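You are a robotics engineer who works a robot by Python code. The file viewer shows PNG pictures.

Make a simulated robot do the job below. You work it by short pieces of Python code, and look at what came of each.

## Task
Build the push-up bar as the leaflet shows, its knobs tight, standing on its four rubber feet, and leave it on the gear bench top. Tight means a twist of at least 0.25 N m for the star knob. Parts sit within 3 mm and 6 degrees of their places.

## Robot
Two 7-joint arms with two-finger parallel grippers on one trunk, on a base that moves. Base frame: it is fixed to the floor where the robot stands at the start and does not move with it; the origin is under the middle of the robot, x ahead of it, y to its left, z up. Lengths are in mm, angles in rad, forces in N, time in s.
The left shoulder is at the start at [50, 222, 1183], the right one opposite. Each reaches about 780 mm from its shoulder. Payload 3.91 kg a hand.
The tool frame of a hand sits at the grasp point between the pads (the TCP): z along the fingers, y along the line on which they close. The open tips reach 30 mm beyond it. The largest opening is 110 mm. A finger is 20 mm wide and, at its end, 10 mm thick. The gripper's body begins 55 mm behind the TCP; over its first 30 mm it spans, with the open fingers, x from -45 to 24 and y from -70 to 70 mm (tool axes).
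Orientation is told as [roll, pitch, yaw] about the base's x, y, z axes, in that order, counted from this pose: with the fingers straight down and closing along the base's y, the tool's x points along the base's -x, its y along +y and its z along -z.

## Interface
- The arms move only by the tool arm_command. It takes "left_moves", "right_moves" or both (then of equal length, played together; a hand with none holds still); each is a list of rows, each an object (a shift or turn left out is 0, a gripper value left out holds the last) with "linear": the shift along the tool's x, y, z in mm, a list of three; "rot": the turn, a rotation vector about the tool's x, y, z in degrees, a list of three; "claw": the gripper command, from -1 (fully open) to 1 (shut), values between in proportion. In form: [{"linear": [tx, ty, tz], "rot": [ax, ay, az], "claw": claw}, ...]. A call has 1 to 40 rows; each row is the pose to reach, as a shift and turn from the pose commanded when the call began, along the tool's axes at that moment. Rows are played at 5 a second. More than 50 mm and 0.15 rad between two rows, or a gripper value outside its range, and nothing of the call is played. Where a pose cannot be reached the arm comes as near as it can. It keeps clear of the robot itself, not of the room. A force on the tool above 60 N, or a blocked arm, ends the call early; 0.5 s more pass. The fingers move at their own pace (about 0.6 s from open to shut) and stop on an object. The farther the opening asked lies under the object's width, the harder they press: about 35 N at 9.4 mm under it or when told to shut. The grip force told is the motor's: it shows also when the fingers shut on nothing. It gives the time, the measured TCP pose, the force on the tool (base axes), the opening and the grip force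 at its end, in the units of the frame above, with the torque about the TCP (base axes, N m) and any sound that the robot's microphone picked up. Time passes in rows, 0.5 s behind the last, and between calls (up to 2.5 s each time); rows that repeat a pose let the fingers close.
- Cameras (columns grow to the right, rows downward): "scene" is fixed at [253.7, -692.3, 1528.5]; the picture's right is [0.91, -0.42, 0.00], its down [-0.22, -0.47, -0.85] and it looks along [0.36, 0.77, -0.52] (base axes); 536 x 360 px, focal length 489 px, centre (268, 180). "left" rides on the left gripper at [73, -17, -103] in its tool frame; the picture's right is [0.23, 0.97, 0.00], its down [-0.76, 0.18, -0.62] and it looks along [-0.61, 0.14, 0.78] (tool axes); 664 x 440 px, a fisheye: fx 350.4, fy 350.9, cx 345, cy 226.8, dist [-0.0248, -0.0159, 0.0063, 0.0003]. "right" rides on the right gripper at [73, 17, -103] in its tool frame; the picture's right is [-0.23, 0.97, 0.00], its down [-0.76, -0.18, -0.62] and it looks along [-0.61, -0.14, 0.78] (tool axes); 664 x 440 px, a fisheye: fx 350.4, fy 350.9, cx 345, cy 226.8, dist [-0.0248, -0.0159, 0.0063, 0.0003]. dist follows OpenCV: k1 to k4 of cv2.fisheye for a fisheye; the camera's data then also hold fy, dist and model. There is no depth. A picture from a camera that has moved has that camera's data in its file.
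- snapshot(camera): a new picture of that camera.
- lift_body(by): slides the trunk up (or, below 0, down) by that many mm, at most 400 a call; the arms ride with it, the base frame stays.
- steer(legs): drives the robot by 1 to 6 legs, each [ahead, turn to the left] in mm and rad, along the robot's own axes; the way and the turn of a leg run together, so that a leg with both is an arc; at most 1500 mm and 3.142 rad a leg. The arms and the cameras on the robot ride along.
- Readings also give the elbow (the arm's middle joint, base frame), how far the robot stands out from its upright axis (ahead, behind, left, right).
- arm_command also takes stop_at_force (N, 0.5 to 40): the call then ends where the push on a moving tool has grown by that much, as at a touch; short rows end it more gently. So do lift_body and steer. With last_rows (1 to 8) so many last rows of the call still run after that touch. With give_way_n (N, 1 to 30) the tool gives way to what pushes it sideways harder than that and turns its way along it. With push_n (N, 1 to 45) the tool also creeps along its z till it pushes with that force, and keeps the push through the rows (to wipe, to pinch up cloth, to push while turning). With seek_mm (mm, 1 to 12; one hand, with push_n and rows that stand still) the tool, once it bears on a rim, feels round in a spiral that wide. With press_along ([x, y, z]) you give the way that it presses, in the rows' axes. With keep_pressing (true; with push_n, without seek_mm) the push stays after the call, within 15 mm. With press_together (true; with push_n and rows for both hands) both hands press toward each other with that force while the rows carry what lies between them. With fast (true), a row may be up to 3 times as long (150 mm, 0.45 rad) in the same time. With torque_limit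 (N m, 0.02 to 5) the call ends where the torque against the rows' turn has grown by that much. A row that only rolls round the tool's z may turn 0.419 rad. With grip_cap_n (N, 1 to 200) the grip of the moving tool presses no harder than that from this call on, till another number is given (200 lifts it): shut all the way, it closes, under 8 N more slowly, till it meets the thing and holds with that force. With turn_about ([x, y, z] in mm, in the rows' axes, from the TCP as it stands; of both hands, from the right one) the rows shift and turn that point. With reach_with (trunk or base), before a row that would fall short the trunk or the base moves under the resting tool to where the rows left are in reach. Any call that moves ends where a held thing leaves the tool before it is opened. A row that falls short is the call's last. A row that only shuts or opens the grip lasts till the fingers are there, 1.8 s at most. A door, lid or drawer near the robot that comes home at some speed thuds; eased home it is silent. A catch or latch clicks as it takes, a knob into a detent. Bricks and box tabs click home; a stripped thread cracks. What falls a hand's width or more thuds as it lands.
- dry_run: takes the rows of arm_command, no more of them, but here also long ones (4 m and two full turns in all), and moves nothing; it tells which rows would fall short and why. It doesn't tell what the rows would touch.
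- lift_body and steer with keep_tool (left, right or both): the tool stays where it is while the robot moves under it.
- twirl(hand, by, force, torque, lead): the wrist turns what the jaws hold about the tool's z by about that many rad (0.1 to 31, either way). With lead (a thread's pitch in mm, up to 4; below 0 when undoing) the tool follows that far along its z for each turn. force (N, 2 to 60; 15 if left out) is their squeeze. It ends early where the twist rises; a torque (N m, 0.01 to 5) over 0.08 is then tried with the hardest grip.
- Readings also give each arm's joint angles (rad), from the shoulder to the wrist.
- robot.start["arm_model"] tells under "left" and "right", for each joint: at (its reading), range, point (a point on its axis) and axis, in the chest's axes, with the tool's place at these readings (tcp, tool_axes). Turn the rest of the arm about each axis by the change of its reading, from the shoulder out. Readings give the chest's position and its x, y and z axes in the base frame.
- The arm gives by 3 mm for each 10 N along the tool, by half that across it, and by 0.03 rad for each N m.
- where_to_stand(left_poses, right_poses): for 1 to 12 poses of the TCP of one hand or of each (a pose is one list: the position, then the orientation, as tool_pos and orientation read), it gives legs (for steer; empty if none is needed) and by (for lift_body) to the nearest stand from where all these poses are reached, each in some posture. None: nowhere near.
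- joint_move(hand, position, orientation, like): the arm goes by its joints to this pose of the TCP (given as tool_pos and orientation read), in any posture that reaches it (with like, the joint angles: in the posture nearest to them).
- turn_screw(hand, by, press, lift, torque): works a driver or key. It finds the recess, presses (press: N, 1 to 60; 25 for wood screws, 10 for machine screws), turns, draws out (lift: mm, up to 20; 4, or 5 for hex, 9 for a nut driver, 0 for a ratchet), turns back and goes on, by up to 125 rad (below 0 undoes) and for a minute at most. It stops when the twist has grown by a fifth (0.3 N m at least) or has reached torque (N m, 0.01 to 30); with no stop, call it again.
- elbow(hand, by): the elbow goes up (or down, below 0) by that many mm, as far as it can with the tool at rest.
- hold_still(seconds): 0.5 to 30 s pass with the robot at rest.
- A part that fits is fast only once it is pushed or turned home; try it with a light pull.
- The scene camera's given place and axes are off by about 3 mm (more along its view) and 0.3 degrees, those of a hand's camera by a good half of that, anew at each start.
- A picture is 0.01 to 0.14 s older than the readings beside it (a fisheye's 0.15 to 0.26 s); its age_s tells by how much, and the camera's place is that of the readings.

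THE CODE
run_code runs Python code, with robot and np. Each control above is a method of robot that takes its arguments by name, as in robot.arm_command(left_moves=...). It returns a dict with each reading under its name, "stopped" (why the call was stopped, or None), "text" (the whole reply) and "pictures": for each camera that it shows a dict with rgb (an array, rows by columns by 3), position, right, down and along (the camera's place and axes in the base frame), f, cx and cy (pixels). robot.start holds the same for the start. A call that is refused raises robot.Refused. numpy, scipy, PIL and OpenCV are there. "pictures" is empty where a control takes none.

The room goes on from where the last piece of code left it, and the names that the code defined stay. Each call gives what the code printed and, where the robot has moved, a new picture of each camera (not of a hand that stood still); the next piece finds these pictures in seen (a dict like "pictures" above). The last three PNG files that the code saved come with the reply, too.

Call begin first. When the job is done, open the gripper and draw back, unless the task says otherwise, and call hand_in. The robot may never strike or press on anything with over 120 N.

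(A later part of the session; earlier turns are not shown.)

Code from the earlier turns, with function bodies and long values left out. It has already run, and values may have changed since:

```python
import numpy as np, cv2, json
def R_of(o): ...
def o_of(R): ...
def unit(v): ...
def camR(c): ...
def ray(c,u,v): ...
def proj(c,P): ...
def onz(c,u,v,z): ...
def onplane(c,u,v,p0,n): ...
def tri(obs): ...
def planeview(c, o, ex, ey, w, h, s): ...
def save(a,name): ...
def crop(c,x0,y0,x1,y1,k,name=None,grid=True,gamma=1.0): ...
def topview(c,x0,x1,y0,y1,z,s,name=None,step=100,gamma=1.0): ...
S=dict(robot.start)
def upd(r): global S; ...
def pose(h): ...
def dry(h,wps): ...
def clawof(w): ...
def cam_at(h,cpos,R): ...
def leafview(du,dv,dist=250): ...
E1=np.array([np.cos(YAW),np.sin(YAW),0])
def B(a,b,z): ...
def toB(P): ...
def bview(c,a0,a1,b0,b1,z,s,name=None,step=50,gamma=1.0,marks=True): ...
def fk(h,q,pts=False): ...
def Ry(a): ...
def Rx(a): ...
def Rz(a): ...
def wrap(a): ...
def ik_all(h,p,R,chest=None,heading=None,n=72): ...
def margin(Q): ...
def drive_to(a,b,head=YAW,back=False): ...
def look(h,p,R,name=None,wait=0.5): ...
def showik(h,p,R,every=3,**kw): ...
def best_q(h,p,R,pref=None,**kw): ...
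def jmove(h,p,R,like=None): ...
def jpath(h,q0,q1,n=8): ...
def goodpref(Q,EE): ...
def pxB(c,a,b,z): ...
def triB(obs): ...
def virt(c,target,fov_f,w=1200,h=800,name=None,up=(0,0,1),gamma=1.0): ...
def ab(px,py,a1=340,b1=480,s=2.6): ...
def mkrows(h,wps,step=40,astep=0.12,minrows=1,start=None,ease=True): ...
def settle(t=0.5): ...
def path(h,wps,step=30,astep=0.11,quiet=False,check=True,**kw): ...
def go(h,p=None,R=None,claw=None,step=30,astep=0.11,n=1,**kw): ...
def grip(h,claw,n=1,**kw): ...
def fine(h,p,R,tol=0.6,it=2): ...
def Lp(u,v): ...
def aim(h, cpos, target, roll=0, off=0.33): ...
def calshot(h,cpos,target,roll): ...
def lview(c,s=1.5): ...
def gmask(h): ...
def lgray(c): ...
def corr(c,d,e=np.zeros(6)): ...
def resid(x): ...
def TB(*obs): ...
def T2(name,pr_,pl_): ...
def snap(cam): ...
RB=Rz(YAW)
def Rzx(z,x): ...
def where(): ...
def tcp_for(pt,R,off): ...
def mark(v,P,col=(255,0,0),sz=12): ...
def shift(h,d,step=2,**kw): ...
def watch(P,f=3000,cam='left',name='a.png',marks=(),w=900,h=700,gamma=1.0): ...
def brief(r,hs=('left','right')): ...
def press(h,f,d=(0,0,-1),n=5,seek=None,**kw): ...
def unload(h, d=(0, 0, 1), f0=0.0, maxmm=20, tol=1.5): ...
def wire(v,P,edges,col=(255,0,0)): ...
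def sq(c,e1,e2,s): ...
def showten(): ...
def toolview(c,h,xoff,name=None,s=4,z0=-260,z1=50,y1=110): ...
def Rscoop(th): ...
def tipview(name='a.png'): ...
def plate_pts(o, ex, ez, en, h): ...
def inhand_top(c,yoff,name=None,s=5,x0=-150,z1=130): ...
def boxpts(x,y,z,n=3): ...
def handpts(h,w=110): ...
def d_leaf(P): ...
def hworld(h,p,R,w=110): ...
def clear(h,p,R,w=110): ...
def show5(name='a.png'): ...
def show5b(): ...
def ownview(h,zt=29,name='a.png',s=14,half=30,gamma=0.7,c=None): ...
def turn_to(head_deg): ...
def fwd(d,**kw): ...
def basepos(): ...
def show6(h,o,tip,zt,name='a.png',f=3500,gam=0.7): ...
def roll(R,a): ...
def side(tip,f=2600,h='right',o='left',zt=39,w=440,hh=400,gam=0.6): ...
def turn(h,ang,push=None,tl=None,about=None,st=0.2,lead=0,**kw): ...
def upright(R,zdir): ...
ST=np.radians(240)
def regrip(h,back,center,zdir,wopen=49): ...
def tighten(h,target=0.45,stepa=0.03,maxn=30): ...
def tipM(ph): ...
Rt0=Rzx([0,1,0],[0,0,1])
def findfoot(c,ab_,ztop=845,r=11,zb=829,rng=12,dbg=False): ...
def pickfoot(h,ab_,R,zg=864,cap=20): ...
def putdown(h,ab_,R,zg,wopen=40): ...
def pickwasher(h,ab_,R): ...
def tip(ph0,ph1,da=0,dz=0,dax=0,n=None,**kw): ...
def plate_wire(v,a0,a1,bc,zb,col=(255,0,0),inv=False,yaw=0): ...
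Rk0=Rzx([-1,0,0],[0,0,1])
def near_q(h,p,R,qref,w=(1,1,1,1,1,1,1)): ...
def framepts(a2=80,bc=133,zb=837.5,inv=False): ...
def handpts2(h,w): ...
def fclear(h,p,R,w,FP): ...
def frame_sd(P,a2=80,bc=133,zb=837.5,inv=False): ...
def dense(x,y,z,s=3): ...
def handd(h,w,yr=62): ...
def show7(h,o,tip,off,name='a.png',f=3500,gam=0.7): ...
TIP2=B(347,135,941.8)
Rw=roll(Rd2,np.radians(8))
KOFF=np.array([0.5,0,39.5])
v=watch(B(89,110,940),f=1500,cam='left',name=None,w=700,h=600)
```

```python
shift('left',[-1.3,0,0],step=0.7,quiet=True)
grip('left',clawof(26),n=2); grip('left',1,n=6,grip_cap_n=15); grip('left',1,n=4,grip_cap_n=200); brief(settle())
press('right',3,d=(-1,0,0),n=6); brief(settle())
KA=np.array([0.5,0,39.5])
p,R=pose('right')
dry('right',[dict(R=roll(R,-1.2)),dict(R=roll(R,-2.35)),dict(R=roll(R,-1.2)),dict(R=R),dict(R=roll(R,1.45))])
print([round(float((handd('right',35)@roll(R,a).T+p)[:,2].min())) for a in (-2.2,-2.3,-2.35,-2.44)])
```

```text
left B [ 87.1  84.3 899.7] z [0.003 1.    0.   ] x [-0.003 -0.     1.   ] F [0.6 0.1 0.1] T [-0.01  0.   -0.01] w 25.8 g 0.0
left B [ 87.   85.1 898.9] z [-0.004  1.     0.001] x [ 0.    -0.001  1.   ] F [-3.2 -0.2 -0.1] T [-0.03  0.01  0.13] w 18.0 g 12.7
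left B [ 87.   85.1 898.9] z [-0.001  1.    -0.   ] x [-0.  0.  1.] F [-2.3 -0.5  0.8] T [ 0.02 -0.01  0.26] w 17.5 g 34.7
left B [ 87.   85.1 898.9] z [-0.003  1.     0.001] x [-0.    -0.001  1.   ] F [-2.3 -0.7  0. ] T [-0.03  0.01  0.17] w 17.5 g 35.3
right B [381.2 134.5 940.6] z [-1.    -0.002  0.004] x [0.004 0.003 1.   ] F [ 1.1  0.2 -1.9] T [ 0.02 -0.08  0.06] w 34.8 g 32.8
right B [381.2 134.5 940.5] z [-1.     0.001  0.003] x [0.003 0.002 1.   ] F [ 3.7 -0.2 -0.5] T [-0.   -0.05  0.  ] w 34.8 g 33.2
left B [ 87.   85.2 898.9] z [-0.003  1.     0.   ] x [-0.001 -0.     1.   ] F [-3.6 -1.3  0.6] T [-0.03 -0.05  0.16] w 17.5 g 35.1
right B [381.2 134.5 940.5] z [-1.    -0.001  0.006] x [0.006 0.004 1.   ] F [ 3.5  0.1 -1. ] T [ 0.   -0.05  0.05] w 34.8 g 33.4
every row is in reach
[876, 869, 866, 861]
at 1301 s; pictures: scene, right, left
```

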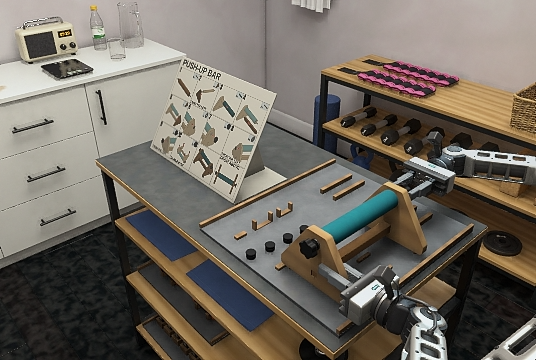

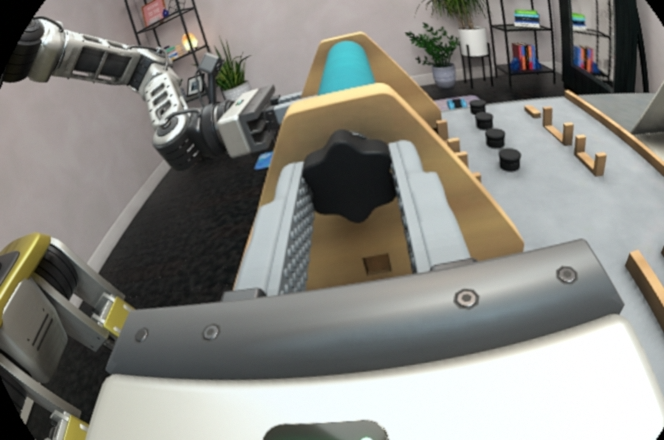

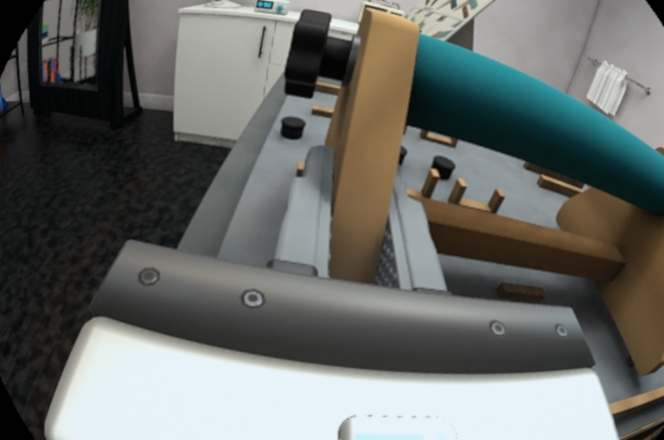

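```python
r=turn('right',-2.72,push=3,tl=0.15,about=KA); print(np.round(S['right_joint angles'],2))
r=press('right',5,d=(-1,0,0),n=5)
c=snap('scene'); virt(c,B(420,134,900),2200,900,700,name='a.png')
r=turn('right',ST,push=5,tl=0.15,about=KA); print(np.round(S['right_joint angles'],2)); brief(settle())
```

```text
right B [381.2 134.7 940.4] z [-1.     0.     0.005] x [ 0.005 -0.066  0.998] F [ 0.2  0.7 -1.6] T [ 0.   -0.02 -0.03] w 34.8 g 33.6
   t 1301.9 | stopped in row 2 (right hand): the torque grew by the amount asked; the commanded pose is now the measured one
[ 0.67  0.53 -0.74  1.19  2.4  -1.17  1.42]
right B [379.9 136.3 940.8] z [-1.    -0.003  0.005] x [ 0.005 -0.065  0.998] F [ 4.5 -0.3  0. ] T [-0.02 -0.01  0.06] w 34.8 g 33.5
right B [378.9 135.  941.7] z [-1.    -0.003  0.001] x [-0.003  0.984 -0.179] F [ 3.5 -1.8  1.8] T [ 0.03 -0.14  0.09] w 34.8 g 33.1
   t 1305.4 | right hand out of reach, approached as far as the arm can: row 10 (row 10: joint 5, 7 at its end (1 is at the shoulder); short by 0.0 mm and 0.175 rad)
[ 0.9   0.65 -1.2   1.19  2.82 -1.05  3.03]
left B [ 85.2  84.8 899.2] z [-0.007  1.    -0.   ] x [0.003 0.    1.   ] F [-4.3  0.2  0.1] T [-0.21  0.04  0.1 ] w 17.5 g 35.2
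right B [379.  135.  941.7] z [-1.    -0.003  0.001] x [-0.003  0.983 -0.181] F [ 3.7 -0.6  2.3] T [ 0.01 -0.12  0.07] w 34.8 g 33.2
at 1306 s; pictures: scene, right, left, a.png
```

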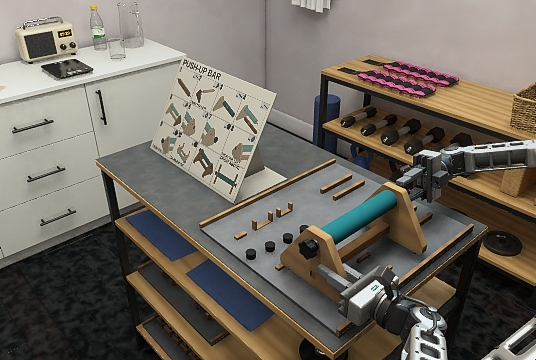

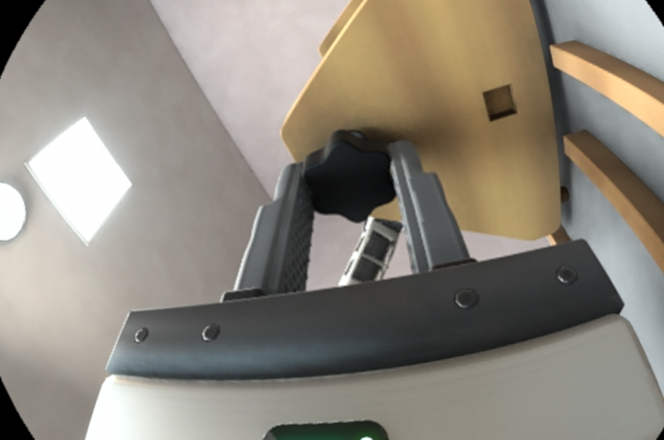

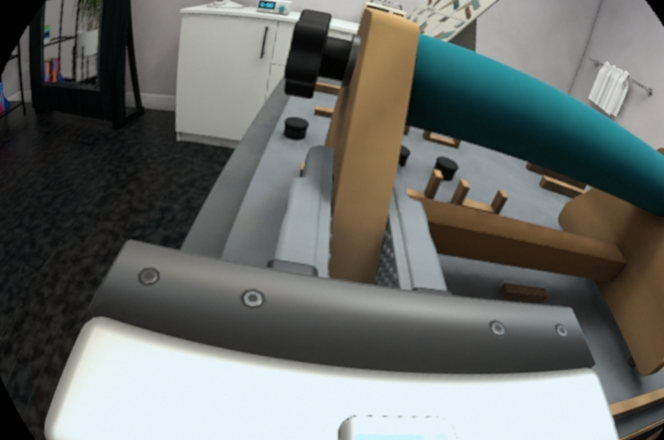

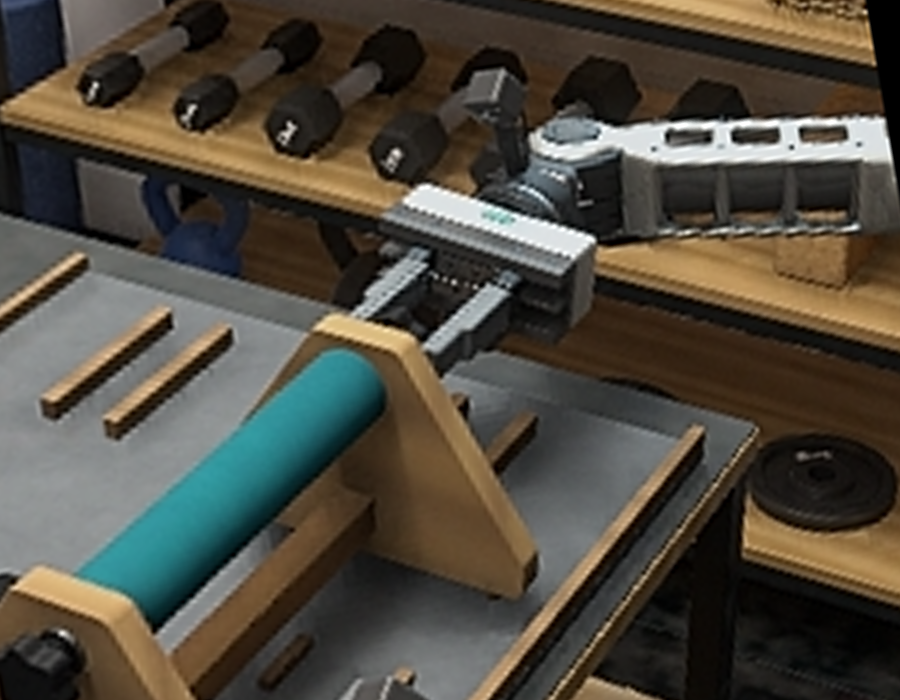

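```python
for i in range(5):
    r=shift('right',[1.5,0,0],step=0.75,quiet=True); r=settle(); brief(r)
    if (RB.T@np.array(r['right_ft_force']))[0]<-2.5: break
```

```text
left B [ 85.5  84.9 899.2] z [-0.008  1.    -0.   ] x [0.003 0.    1.   ] F [-3.3 -0.3  0.1] T [-0.16  0.    0.05] w 17.5 g 35.2
right B [379.4 134.9 941.6] z [-1.    -0.005  0.003] x [-0.005  0.983 -0.182] F [2.5 0.7 2. ] T [ 0.02 -0.11  0.01] w 34.8 g 33.6
left B [ 84.4  84.3 898.4] z [-0.008  1.     0.   ] x [ 0.001 -0.     1.   ] F [-2.6 -0.2 -0.2] T [-0.14  0.03  0.09] w 17.5 g 35.2
right B [380.1 134.2 943. ] z [-1.    -0.005  0.003] x [-0.005  0.983 -0.182] F [ 1.2 -0.4  1.7] T [ 0.03 -0.1   0.  ] w 34.8 g 33.5
left B [ 86.1  85.8 899.6] z [-0.006  1.     0.001] x [ 0.002 -0.001  1.   ] F [-1.7  0.7 -0.2] T [-0.14  0.06  0.1 ] w 17.5 g 35.3
right B [381.1 133.5 942.9] z [-1.    -0.005  0.003] x [-0.005  0.983 -0.181] F [-0.2  0.5  4.3] T [ 0.01 -0.04 -0.06] w 34.8 g 33.4
left B [ 87.1  84.  900. ] z [-0.005  1.     0.002] x [ 0.003 -0.002  1.   ] F [ 3.   0.7 -0.3] T [-0.15  0.1   0.09] w 17.5 g 34.7
right B [380.6 134.  941.6] z [-1.    -0.005  0.003] x [-0.005  0.983 -0.181] F [-3.1 -1.6  3.6] T [ 0.03 -0.06 -0.11] w 34.8 g 33.1
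at 1310 s; pictures: scene, left
```

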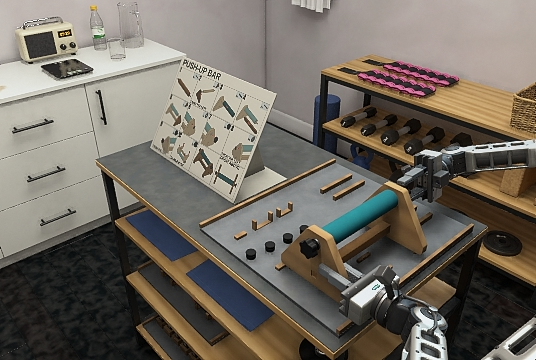

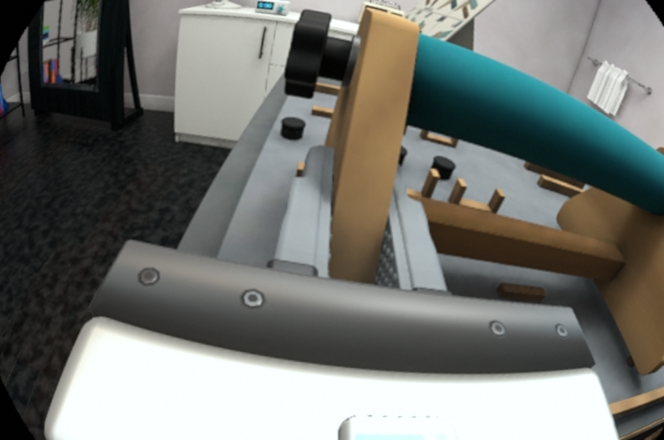

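```python
r=shift('right',[0,0,1.2],step=0.6,quiet=True); r=settle(); brief(r)
for i in range(4):
    F=RB.T@np.array(r['right_ft_force'])
    r=shift('right',[1.2,float(F[1]*0.15),float(F[2]*0.2)],step=0.75,quiet=True); r=settle(); brief(r)
    if (RB.T@np.array(r['right_ft_force']))[0]<-5.5: break
```

```text
left B [ 87.   84.1 900. ] z [-0.004  1.     0.002] x [ 0.003 -0.002  1.   ] F [ 4.   0.2 -0.1] T [-0.1   0.08  0.11] w 17.5 g 35.1
right B [380.5 134.  941.7] z [-1.    -0.004  0.003] x [-0.004  0.984 -0.177] F [-3.9 -1.2  1.3] T [-0.03 -0.18 -0.04] w 34.8 g 33.7
left B [ 87.3  84.3 899.9] z [-0.003  1.     0.001] x [ 0.002 -0.001  1.   ] F [3.3 0.9 0.1] T [-0.14  0.06  0.06] w 17.5 g 34.8
right B [380.9 133.7 941.8] z [-1.    -0.002  0.004] x [-0.002  0.984 -0.178] F [-4.6 -0.3  0. ] T [-0.02 -0.21 -0.13] w 34.8 g 33.9
left B [ 88.7  84.4 899.2] z [-0.004  1.     0.001] x [ 0.001 -0.001  1.   ] F [ 3.9  1.4 -0.4] T [-0.14  0.07  0.1 ] w 17.5 g 34.6
right B [382.5 133.7 942. ] z [-1.    -0.002  0.003] x [-0.002  0.984 -0.177] F [-5.5 -0.5  1.1] T [-0.01 -0.2  -0.06] w 34.8 g 33.0
left B [ 89.   84.5 899.2] z [-0.001  1.     0.001] x [ 0.001 -0.001  1.   ] F [ 6.1  0.4 -0.2] T [-0.13  0.1   0.06] w 17.5 g 34.7
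right B [382.9 133.5 942.1] z [-1.     0.     0.003] x [-0.     0.984 -0.177] F [-5.4  0.6  1.7] T [ 0.01 -0.23 -0.12] w 34.8 g 33.0
left B [ 88.3  85.  899.4] z [-0.     1.     0.002] x [ 0.003 -0.002  1.   ] F [5.5 1.3 0.2] T [-0.12  0.09  0.04] w 17.5 g 34.8
right B [382.5 132.9 942. ] z [-1.     0.     0.003] x [-0.     0.984 -0.177] F [-6.9  0.1  1.7] T [ 0.01 -0.24 -0.15] w 34.8 g 33.3
at 1316 s; pictures: scene, left
```

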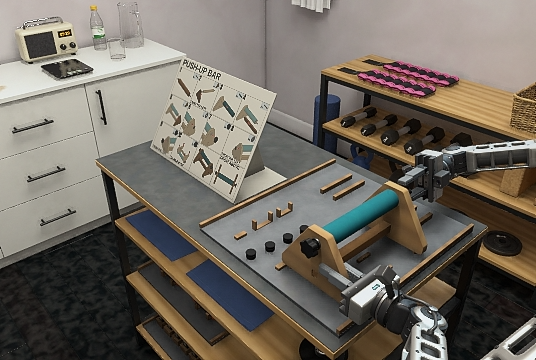

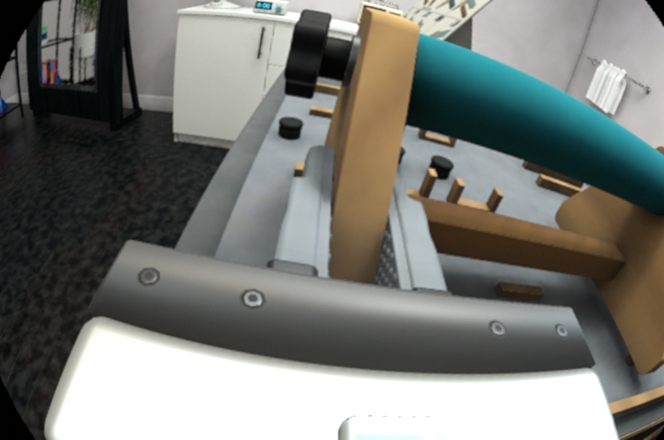

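```python
def relax(h,about,Fgoal=(0,0,0),kF=0.2,kT=0.03,axial=False):
    r=settle(); p,R=pose(h); F=np.array(r[h+'_ft_force'])-RB@np.array(Fgoal,float); T=np.array(r[h+'_torque'])
    Tm=T-np.cross(R@np.array(about)/1000,np.array(r[h+'_ft_force'])); Ft=R.T@F; Tt=R.T@Tm
    if not axial: Ft[2]=0; Tt[2]=0
    upd(robot.arm_command(**{h+'_moves':[{'linear':[float(x) for x in Ft*kF],'rot':[float(x) for x in np.degrees(Tt*kT)]}]*2},turn_about=[float(x) for x in about]))
    r=settle(); brief(r); return r
for i in range(3): relax('right',KA)
```

```text
left B [ 88.2  85.1 899.3] z [0.003 1.    0.   ] x [ 0.001 -0.     1.   ] F [ 5.2  1.6 -0.3] T [-0.13  0.09 -0.04] w 17.5 g 35.8
right B [384.1 132.4 942.1] z [-1.     0.003  0.002] x [ 0.003  0.984 -0.177] F [-5.  -0.8  0.8] T [-0.02 -0.09 -0.01] w 34.8 g 33.7
left B [ 88.3  84.8 899.3] z [0.004 1.    0.   ] x [ 0.001 -0.     1.   ] F [ 5.9  0.9 -0.3] T [-0.12  0.1  -0.04] w 17.5 g 34.9
right B [384.3 132.1 942.1] z [-1.     0.003  0.002] x [ 0.003  0.984 -0.177] F [-6.9 -0.   0.7] T [ 0.04 -0.05 -0.08] w 34.8 g 33.5
left B [ 88.3  84.8 899.3] z [0.001 1.    0.   ] x [ 0.001 -0.     1.   ] F [ 6.5  0.4 -0.6] T [-0.15  0.12 -0.03] w 17.5 g 34.5
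right B [384.3 132.1 942.1] z [-1.     0.003  0.002] x [ 0.003  0.984 -0.177] F [-7.3 -0.9  1.5] T [ 0.03 -0.1  -0.08] w 34.8 g 33.2
at 1321 s; pictures: scene, left
```

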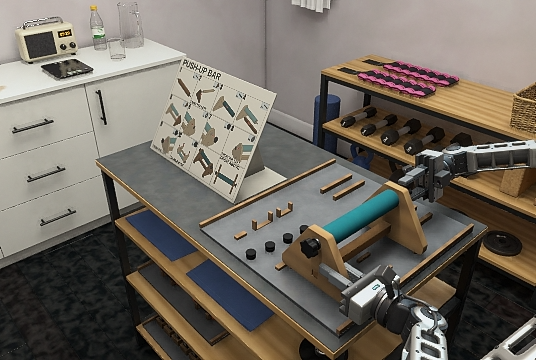

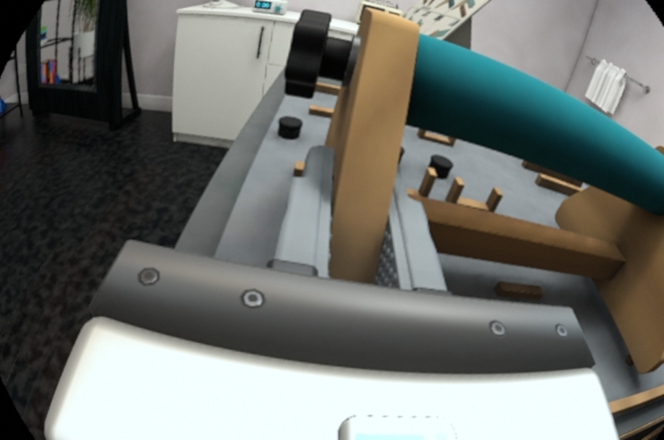

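```python
for i in range(6):
    r=settle(); Fa=(RB.T@np.array(r['right_ft_force']))[0]
    if Fa>-0.8: break
    shift('right',[float(np.clip(Fa*0.5,-2.5,-0.7)),0,0],step=0.8,quiet=True)
brief(r)
CEN=pose('right')[0].copy(); print(toB(CEN))
ZD=RB@unit([-1,0.001,0.003])
regrip('right',ST,CEN,ZD); print(np.round(S['right_joint angles'],2))
c=snap('scene'); virt(c,B(420,134,900),2200,900,700,name='a.png')
ownview('right',zt=17,name='b.png',s=8,gamma=0.55)
```

```text
left B [ 87.   84.5 899.6] z [-0.001  1.    -0.   ] x [0.001 0.    1.   ] F [1.4 1.7 0.5] T [-0.2  -0.02 -0.02] w 17.5 g 34.8
right B [380.2 133.7 941.7] z [-1.     0.     0.003] x [-0.     0.984 -0.176] F [ 0.6 -0.4  1.5] T [-0.05 -0.03  0.17] w 34.8 g 32.9
[380.2 133.7 941.7]
right B [381.1 133.9 940.8] z [-1.    -0.002  0.002] x [-0.    -0.646 -0.764] F [-0.4  0.8 -0.1] T [ 0.01 -0.01  0.  ] w 34.6 g 35.0
[ 0.55  0.35 -0.37  1.2   2.04 -1.34 -0.81]
at 1333 s; pictures: scene, right, left, a.png, b.png
```

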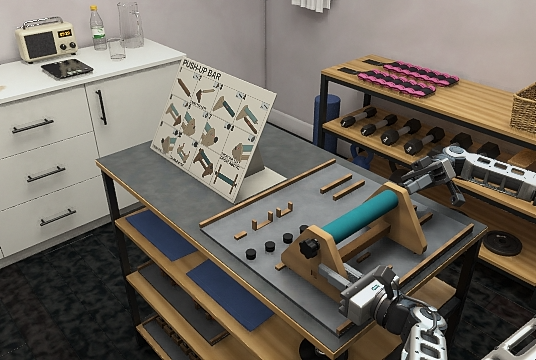

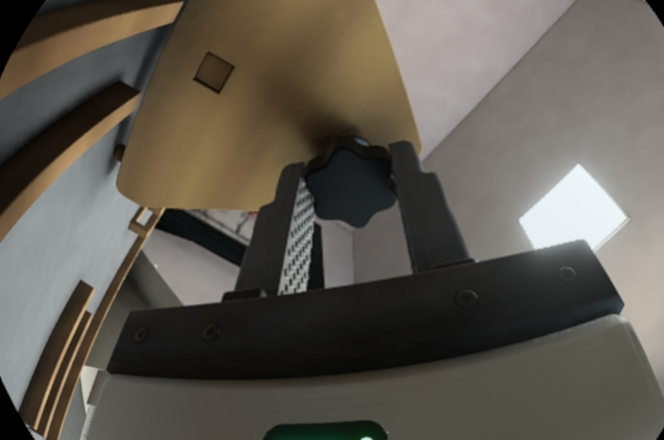

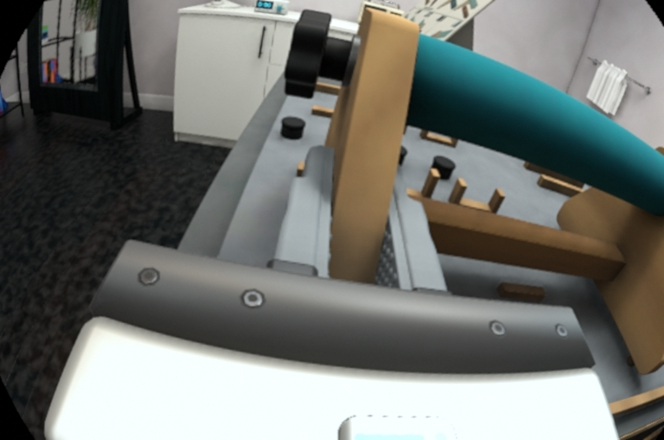

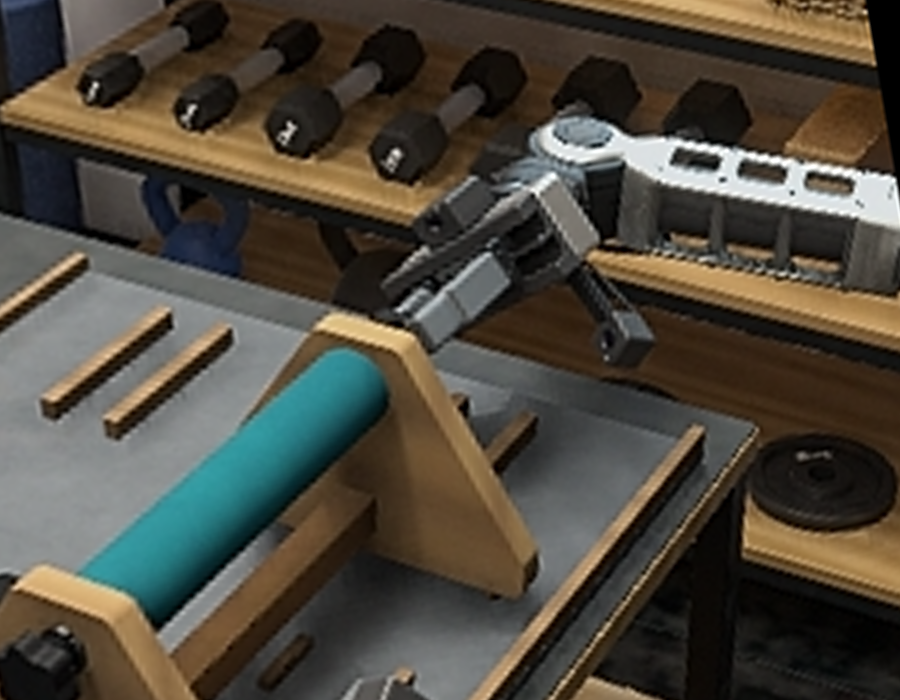

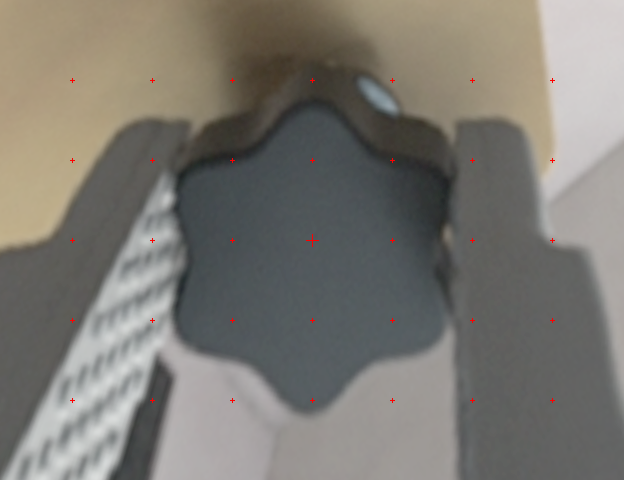

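```python
def axial0(h='right',lo=-1.0,hi=1.5):
    for i in range(6):
        r=settle(); Fa=(RB.T@np.array(r[h+'_ft_force']))[0]
        if lo<Fa<hi: break
        shift(h,[float(np.clip(Fa*0.45,-2.5,3)),0,0],step=1,quiet=True)
    return r
def stroke(ang,about,push=5,tl=0.17):
    press('right',push,d=(-1,0,0),n=4)
    r=turn('right',ang,push=push,tl=tl,about=about); print('   sep %.1f'%(toB(pose('right')[0])[0]-toB(pose('left')[0])[0]),np.round(S['right_joint angles'],2)); return r
r=stroke(ST-0.25,[-1.8,0,39])
if not r['stopped']:
    axial0(); a_=toB(pose('right')[0])[0]
    regrip('right',ST,B(a_,134.7,942.2),ZD)
    a=ownview('right',zt=17,name=None,s=8,gamma=0.55)
    r=stroke(ST,[0,0,39])
    b=ownview('right',zt=17,name=None,s=8,gamma=0.55); save(np.hstack([a,b]),'a.png')
```

```text
right B [378.5 133.7 941.3] z [-1.    -0.002  0.002] x [-0.    -0.646 -0.764] F [ 4.9 -0.4 -0.1] T [-0.    0.06  0.1 ] w 34.6 g 35.1
right B [377.1 136.5 942.7] z [-1.    -0.004 -0.002] x [-0.004  0.997  0.074] F [ 4.6 -1.  -1. ] T [0.05 0.02 0.12] w 34.6 g 34.9
   sep 292.1 [ 0.73  0.56 -0.85  1.18  2.49 -1.14  2.95]
right B [376.7 135.  942.1] z [-1.    -0.003  0.003] x [-0.001 -0.436 -0.9  ] F [-0.2 -0.5 -0.2] T [ 0.01 -0.    0.01] w 34.7 g 34.9
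right B [375.8 134.7 942.1] z [-1.    -0.005  0.003] x [-0.    -0.436 -0.9  ] F [ 5.6 -0.1  0.2] T [-0.01 -0.02  0.11] w 34.7 g 35.3
right B [374.3 136.  942.5] z [-1.    -0.009  0.005] x [-0.008  0.997  0.072] F [ 4.1 -0.8  2.6] T [ 0.04 -0.31  0.24] w 34.7 g 34.7
   sep 290.0 [ 0.66  0.49 -0.7   1.18  2.35 -1.19  3.01]
at 1354 s; pictures: scene, right, left, a.png
```

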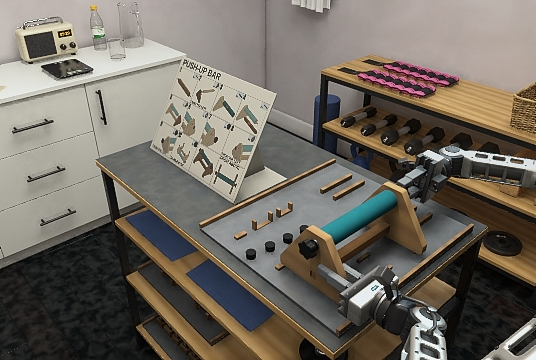

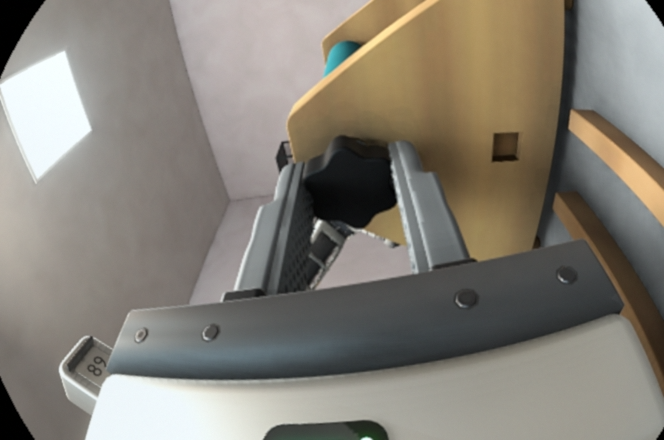

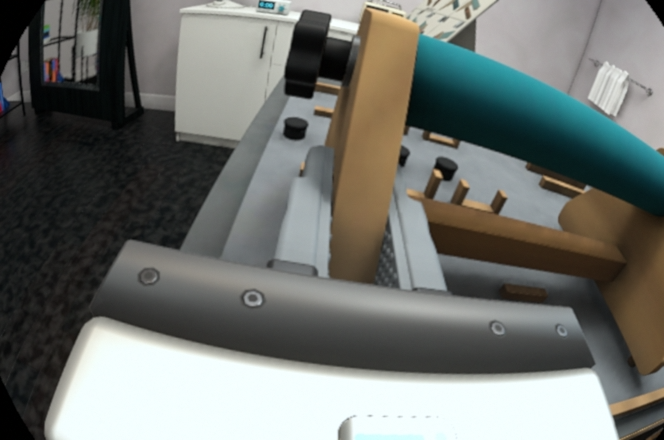

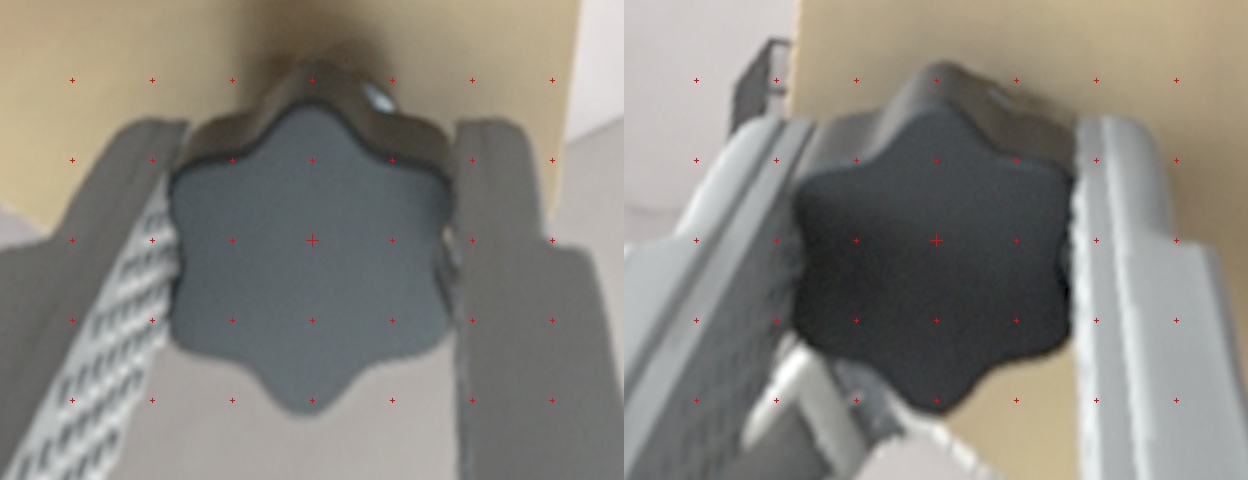

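```python
ims=[]
for k in range(5):
    axial0(); a_=toB(pose('right')[0])[0]
    regrip('right',ST,B(a_+1.0,134.7,941.8),ZD)
    ims.append(ownview('right',zt=17,name=None,s=5,gamma=0.55))
    if not 33<S['right_grip_width']<36.5: print('width!'); break
    r=stroke(ST,[-1.0,0,39])
    if r['stopped']: break
save(np.hstack(ims),'a.png'); brief(settle())
```

```text
right B [375.2 133.3 941.1] z [-1.    -0.003  0.004] x [-0.002 -0.441 -0.897] F [-0.3  0.7  0. ] T [-0.01  0.04 -0.04] w 34.6 g 35.1
right B [375.5 133.7 941.4] z [-1.    -0.001  0.003] x [-0.002 -0.441 -0.897] F [ 4.9 -0.   0.2] T [ 0.03 -0.01  0.07] w 34.6 g 34.9
right B [371.5 135.1 942.3] z [-1.    -0.003  0.003] x [-0.002  0.998  0.069] F [ 3.7 -0.3 -0.8] T [ 0.03 -0.12  0.05] w 34.6 g 34.9
   sep 287.4 [ 0.66  0.49 -0.69  1.2   2.33 -1.18  3.03]
right B [373.6 134.5 942.2] z [-1.     0.002  0.003] x [-0.003 -0.439 -0.898] F [-0.2 -0.5  2.9] T [ 0.02 -0.05  0.01] w 34.4 g 35.3
right B [373.1 135.8 942.1] z [-1.     0.002  0.003] x [-0.003 -0.439 -0.898] F [5.3 0.5 2.7] T [ 0.   -0.03  0.05] w 34.4 g 35.1
right B [370.9 133.5 943.6] z [-1.    -0.008  0.004] x [-0.007  0.998  0.068] F [ 4.9 -0.8  0.3] T [ 0.01 -0.12  0.32] w 34.4 g 35.2
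   sep 285.7 [ 0.66  0.49 -0.69  1.19  2.33 -1.18  3.03]
right B [374.3 135.4 943.7] z [-1.     0.     0.005] x [-0.005 -0.438 -0.899] F [ 0.3  0.3 -0.5] T [-0.02  0.02  0.01] w 34.7 g 34.4
right B [371.2 135.8 943. ] z [-1.    -0.001  0.004] x [-0.004 -0.438 -0.899] F [ 5.  -0.5 -0.1] T [-0.04  0.01  0.13] w 34.7 g 34.7
right B [369.5 136.5 944.9] z [-1.    -0.009 -0.008] x [-0.009  0.997  0.074] F [ 5.  -1.6 -0.3] T [ 0.07 -0.22  0.34] w 34.7 g 35.2
   sep 285.4 [ 0.67  0.49 -0.7   1.19  2.33 -1.18  3.03]
right B [368.6 136.  942.6] z [-1.     0.002  0.   ] x [-0.001 -0.434 -0.901] F [-0.4  0.2  0.1] T [ 0.04  0.02 -0.21] w 34.4 g 35.1
right B [367.8 134.7 941.8] z [-1.     0.004 -0.001] x [-0.001 -0.434 -0.901] F [3.4 1.2 0.4] T [ 0.02  0.   -0.14] w 34.4 g 34.8
right B [367.5 136.4 942.7] z [-1.    -0.014 -0.004] x [-0.008  0.24   0.971] F [ 0.6  0.3 -0.9] T [-0.03 -0.03  0.02] w 34.7 g 34.7
   t 1415.9 | stopped in row 16 (right hand): the torque grew by the amount asked; the commanded pose is now the measured one
   sep 283.4 [ 0.59  0.36 -0.46  1.18  2.09 -1.3   1.86]
left B [ 84.1  84.8 898.3] z [-0.005  1.     0.002] x [ 0.    -0.002  1.   ] F [0.1 0.3 0. ] T [ 0.02  0.04 -0.04] w 17.5 g 34.7
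right B [367.5 136.4 942.7] z [-1.    -0.014 -0.004] x [-0.008  0.24   0.971] F [0.2 0.5 0.4] T [ 0.01 -0.    0.02] w 34.7 g 34.9
at 1416 s; pictures: scene, right, left, a.png
```

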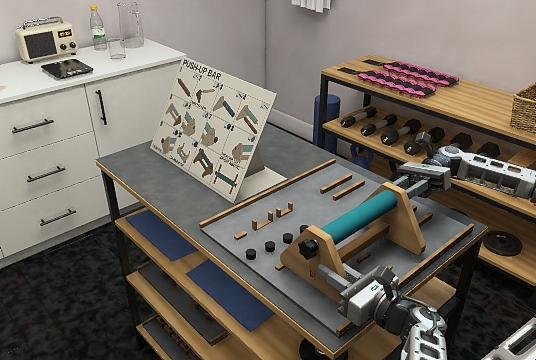

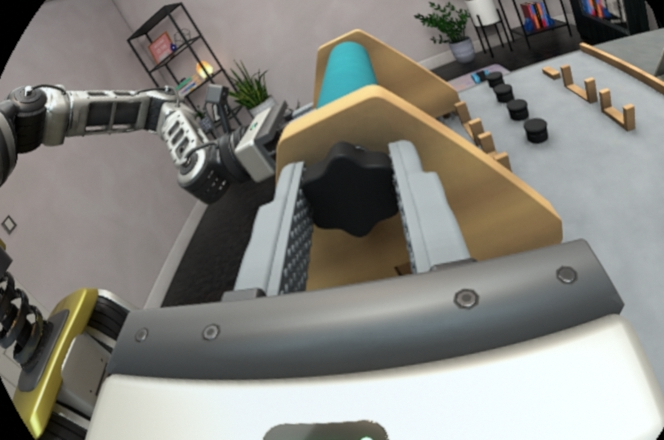

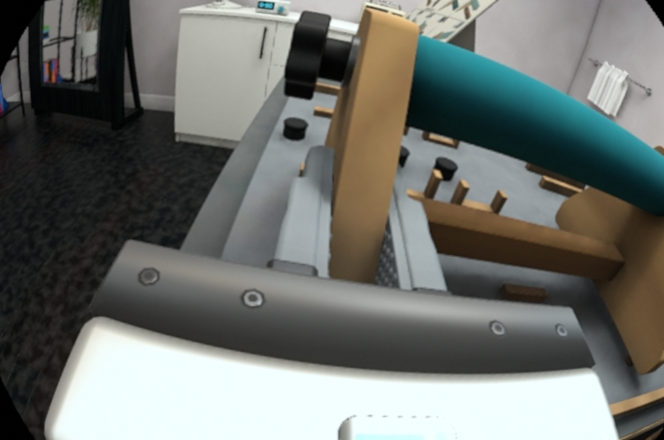

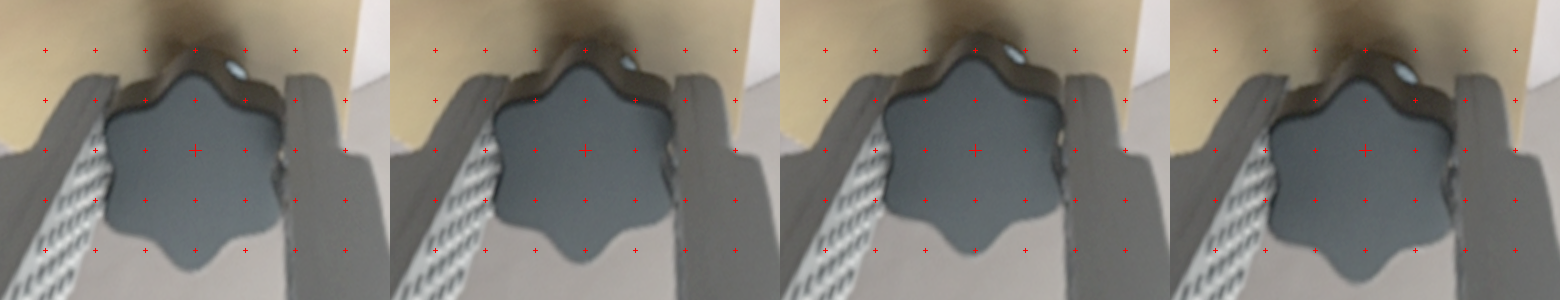

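```python
regrip('right',np.pi/3,B(371.5,135,942),ZD)
ownview('right',zt=17,name='a.png',s=8,gamma=0.55)
press('right',12,d=(-1,0,0),n=8,keep_pressing=False)
tz=tighten('right',0.42,stepa=0.03,maxn=16)
```

```text
right B [372.2 133.8 942.2] z [-1.    -0.002  0.002] x [ 0.003 -0.723  0.69 ] F [ 0.5 -0.7 -0.1] T [0.03 0.03 0.19] w 34.4 g 34.9
right B [368.4 136.  942.3] z [-1.    -0.004  0.   ] x [ 0.003 -0.723  0.691] F [12.5  0.4 -0.7] T [0.01 0.05 0.4 ] w 34.4 g 35.2
0 ang 0.026 tz 0.13 F [12.1  1.4 -0.2] w 34.4 | other T [ 0.   -0.13 -0.1 ] []
1 ang 0.054 tz 0.10 F [11.6  0.8 -0.2] w 34.4 | other T [ 0.01 -0.1  -0.13] []
2 ang 0.085 tz 0.06 F [11.9  1.3  0. ] w 34.4 | other T [-0.02 -0.16 -0.09] []
3 ang 0.113 tz 0.10 F [11.9  1.  -0.6] w 34.4 | other T [-0.01 -0.12 -0.1 ] []
4 ang 0.145 tz 0.06 F [12.6  1.4  0.2] w 34.4 | other T [-0.03 -0.17 -0.12] []
5 ang 0.174 tz 0.12 F [12.1  1.4 -0.3] w 34.4 | other T [-0.01 -0.18 -0.1 ] []
6 ang 0.207 tz 0.07 F [10.8  0.6  0.2] w 34.4 | other T [ 0.02 -0.15 -0.06] []
7 ang 0.234 tz 0.10 F [9.5 1.  1.5] w 34.4 | other T [-0.   -0.1  -0.06] []
8 ang 0.261 tz 0.12 F [9.2 0.9 0.8] w 34.4 | other T [-0.03 -0.13 -0.08] []
9 ang 0.298 tz 0.12 F [10.  -0.5 -1. ] w 34.4 | other T [-0.03 -0.07 -0.03] []
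10 ang 0.324 tz 0.14 F [9.4 0.8 0. ] w 34.4 | other T [-0.05 -0.11 -0.08] []
11 ang 0.351 tz 0.12 F [ 8.7 -0.6  0.9] w 34.4 | other T [-0.05 -0.1   0.02] []
12 ang 0.382 tz 0.13 F [ 9.3 -1.2  0.4] w 34.4 | other T [ 0.   -0.05 -0.03] []
13 ang 0.417 tz 0.15 F [ 9.5  0.2 -0.9] w 34.4 | other T [ 0.02 -0.09 -0.02] []
14 ang 0.444 tz 0.09 F [ 8.9  1.4 -0.9] w 34.4 | other T [ 0.   -0.13 -0.03] []
15 ang 0.471 tz 0.11 F [9.1 0.5 0.1] w 34.4 | other T [-0.01 -0.16  0.02] []
at 1438 s; pictures: scene, right, left, a.png
```

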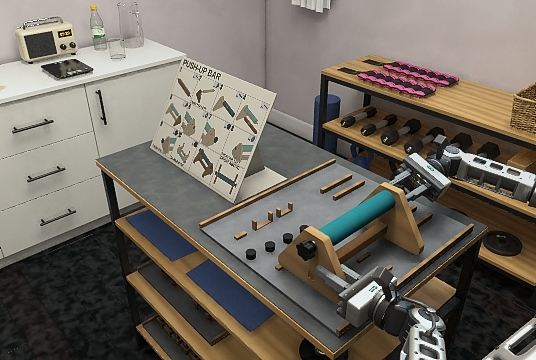

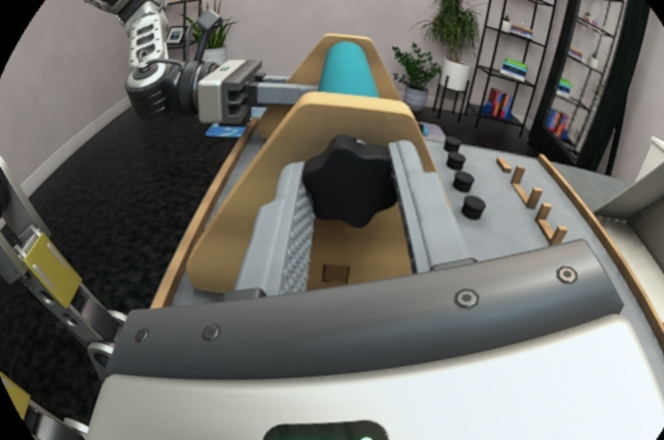

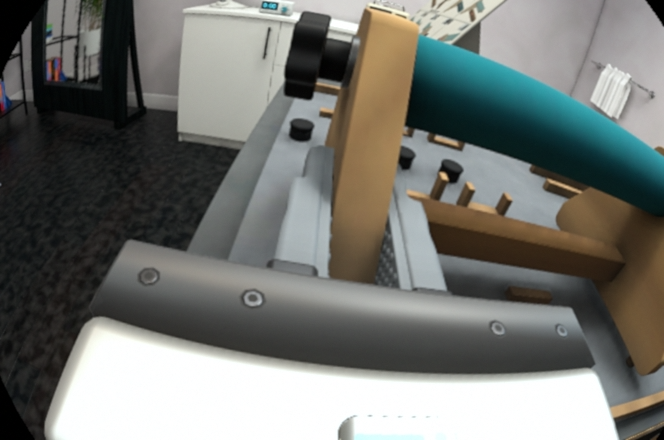

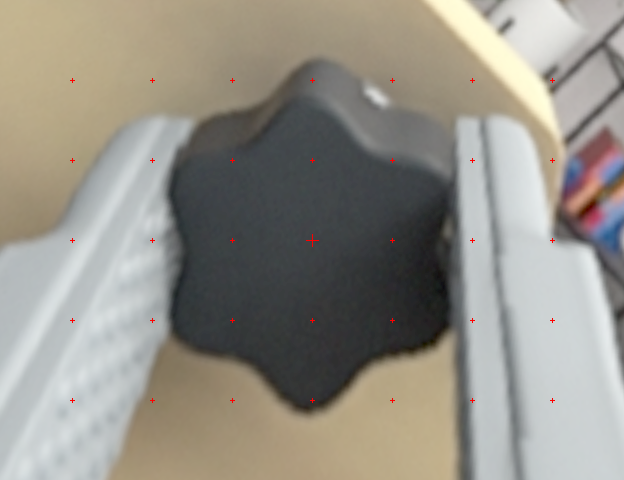

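```python
print(np.round(S['right_joint angles'],2))
press('right',14,d=(-1,0,0),n=5)
r=turn('right',1.5,push=14,tl=0.28,about=[-1,0,39],st=0.05); print(np.round(S['right_joint angles'],2)); brief(settle())
```

```text
[ 0.56  0.32 -0.36  1.18  2.   -1.34  1.31]
right B [366.7 137.3 942.9] z [-1.    -0.002 -0.004] x [-0.004 -0.325  0.946] F [14.1  0.3  0.1] T [ 0.04 -0.18  0.45] w 34.4 g 34.9
right B [365.5 138.1 943.6] z [-1.     0.002 -0.003] x [-0.     0.817  0.577] F [ 0.3 -0.5 -1. ] T [-0.22 -0.02 -0.02] w 34.7 g 34.5
   t 1445.5 | stopped in row 28 (right hand): the torque grew by the amount asked; the commanded pose is now the measured one
[ 0.6   0.38 -0.49  1.18  2.12 -1.26  2.57]
left B [ 79.   85.7 898.4] z [-0.018  1.     0.001] x [-0.001 -0.001  1.   ] F [1.1 0.8 0.1] T [ 0.    0.11 -0.08] w 17.5 g 34.8
right B [365.5 138.1 943.4] z [-1.     0.    -0.002] x [-0.001  0.813  0.582] F [-0.3  0.4 -2.7] T [-0.05  0.05  0.02] w 34.7 g 35.1
at 1446 s; pictures: scene, right, left
```

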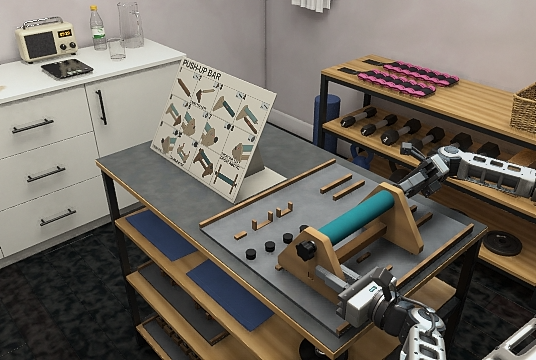

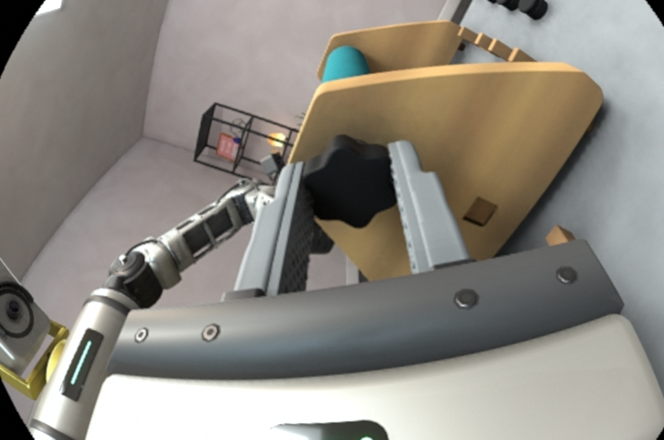

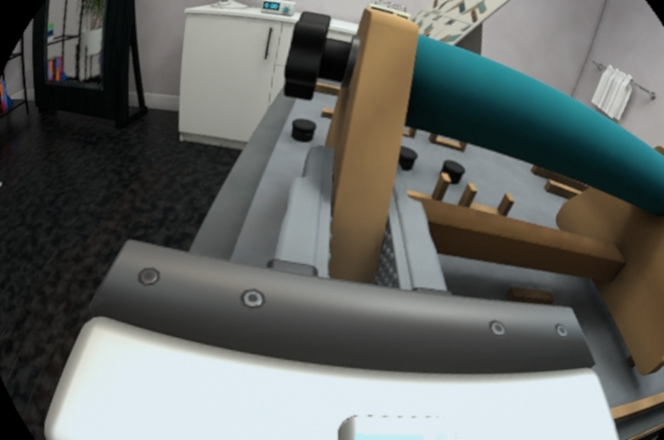

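```python
tz=tighten('right',0.42,stepa=0.015,maxn=20); print(np.round(S['right_joint angles'],2))
r=settle(1.5); brief(r)
```

```text
0 ang 0.008 tz 0.15 F [ 1.9  0.8 -0.8] w 34.7 | other T [ 0.01  0.03 -0.04] []
1 ang 0.023 tz 0.17 F [ 2.2  1.6 -1. ] w 34.7 | other T [-0.02  0.02 -0.06] []
2 ang 0.035 tz 0.14 F [ 1.4 -0.5  0.6] w 34.7 | other T [-0.01  0.01 -0.05] []
3 ang 0.057 tz 0.15 F [ 1.1  0.4 -0.1] w 34.7 | other T [ 0.    0.01 -0.08] []
4 ang 0.062 tz 0.18 F [ 3.1 -1.1  3.1] w 34.7 | other T [-0.    0.05 -0.03] []
5 ang 0.081 tz 0.21 F [-0.1 -0.6 -0.9] w 34.7 | other T [0.03 0.05 0.  ] []
6 ang 0.097 tz 0.16 F [-0.1 -0.1 -0.1] w 34.7 | other T [ 0.    0.07 -0.03] []
7 ang 0.114 tz 0.16 F [ 1.6 -0.4 -0.3] w 34.7 | other T [0.02 0.03 0.02] []
8 ang 0.127 tz 0.16 F [ 2.2 -1.7  0.6] w 34.7 | other T [-0.01  0.01  0.01] []
9 ang 0.142 tz 0.18 F [ 2.5 -0.4  0. ] w 34.7 | other T [0.02 0.02 0.  ] []
10 ang 0.156 tz 0.18 F [ 0.4 -0.5  0. ] w 34.7 | other T [ 0.02  0.04 -0.01] []
11 ang 0.169 tz 0.28 F [2.1 1.4 0.3] w 34.7 | other T [-0.04  0.02 -0.07] []
12 ang 0.185 tz 0.16 F [ 1.   0.5 -0.5] w 34.7 | other T [-0.    0.06 -0.04] []
13 ang 0.199 tz 0.37 F [-0.2  0.9  0.3] w 34.7 | other T [ 0.    0.07 -0.08] []
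14 ang 0.207 tz 0.54 F [ 1.7 -0.4 -0.2] w 34.7 | other T [-0.03  0.03 -0.01] []
[ 0.61  0.39 -0.52  1.18  2.14 -1.25  2.76]
left B [ 78.5  85.6 898.4] z [-0.021  1.     0.002] x [-0.005 -0.002  1.   ] F [-0.6  0.7  0.4] T [-0.02  0.02 -0.04] w 17.5 g 34.9
right B [365.4 138.7 944.4] z [-1.     0.001 -0.008] x [-0.002  0.919  0.395] F [2.7 0.  0.5] T [0.33 0.03 0.03] w 34.7 g 35.0
at 1461 s; pictures: scene, right, left
```

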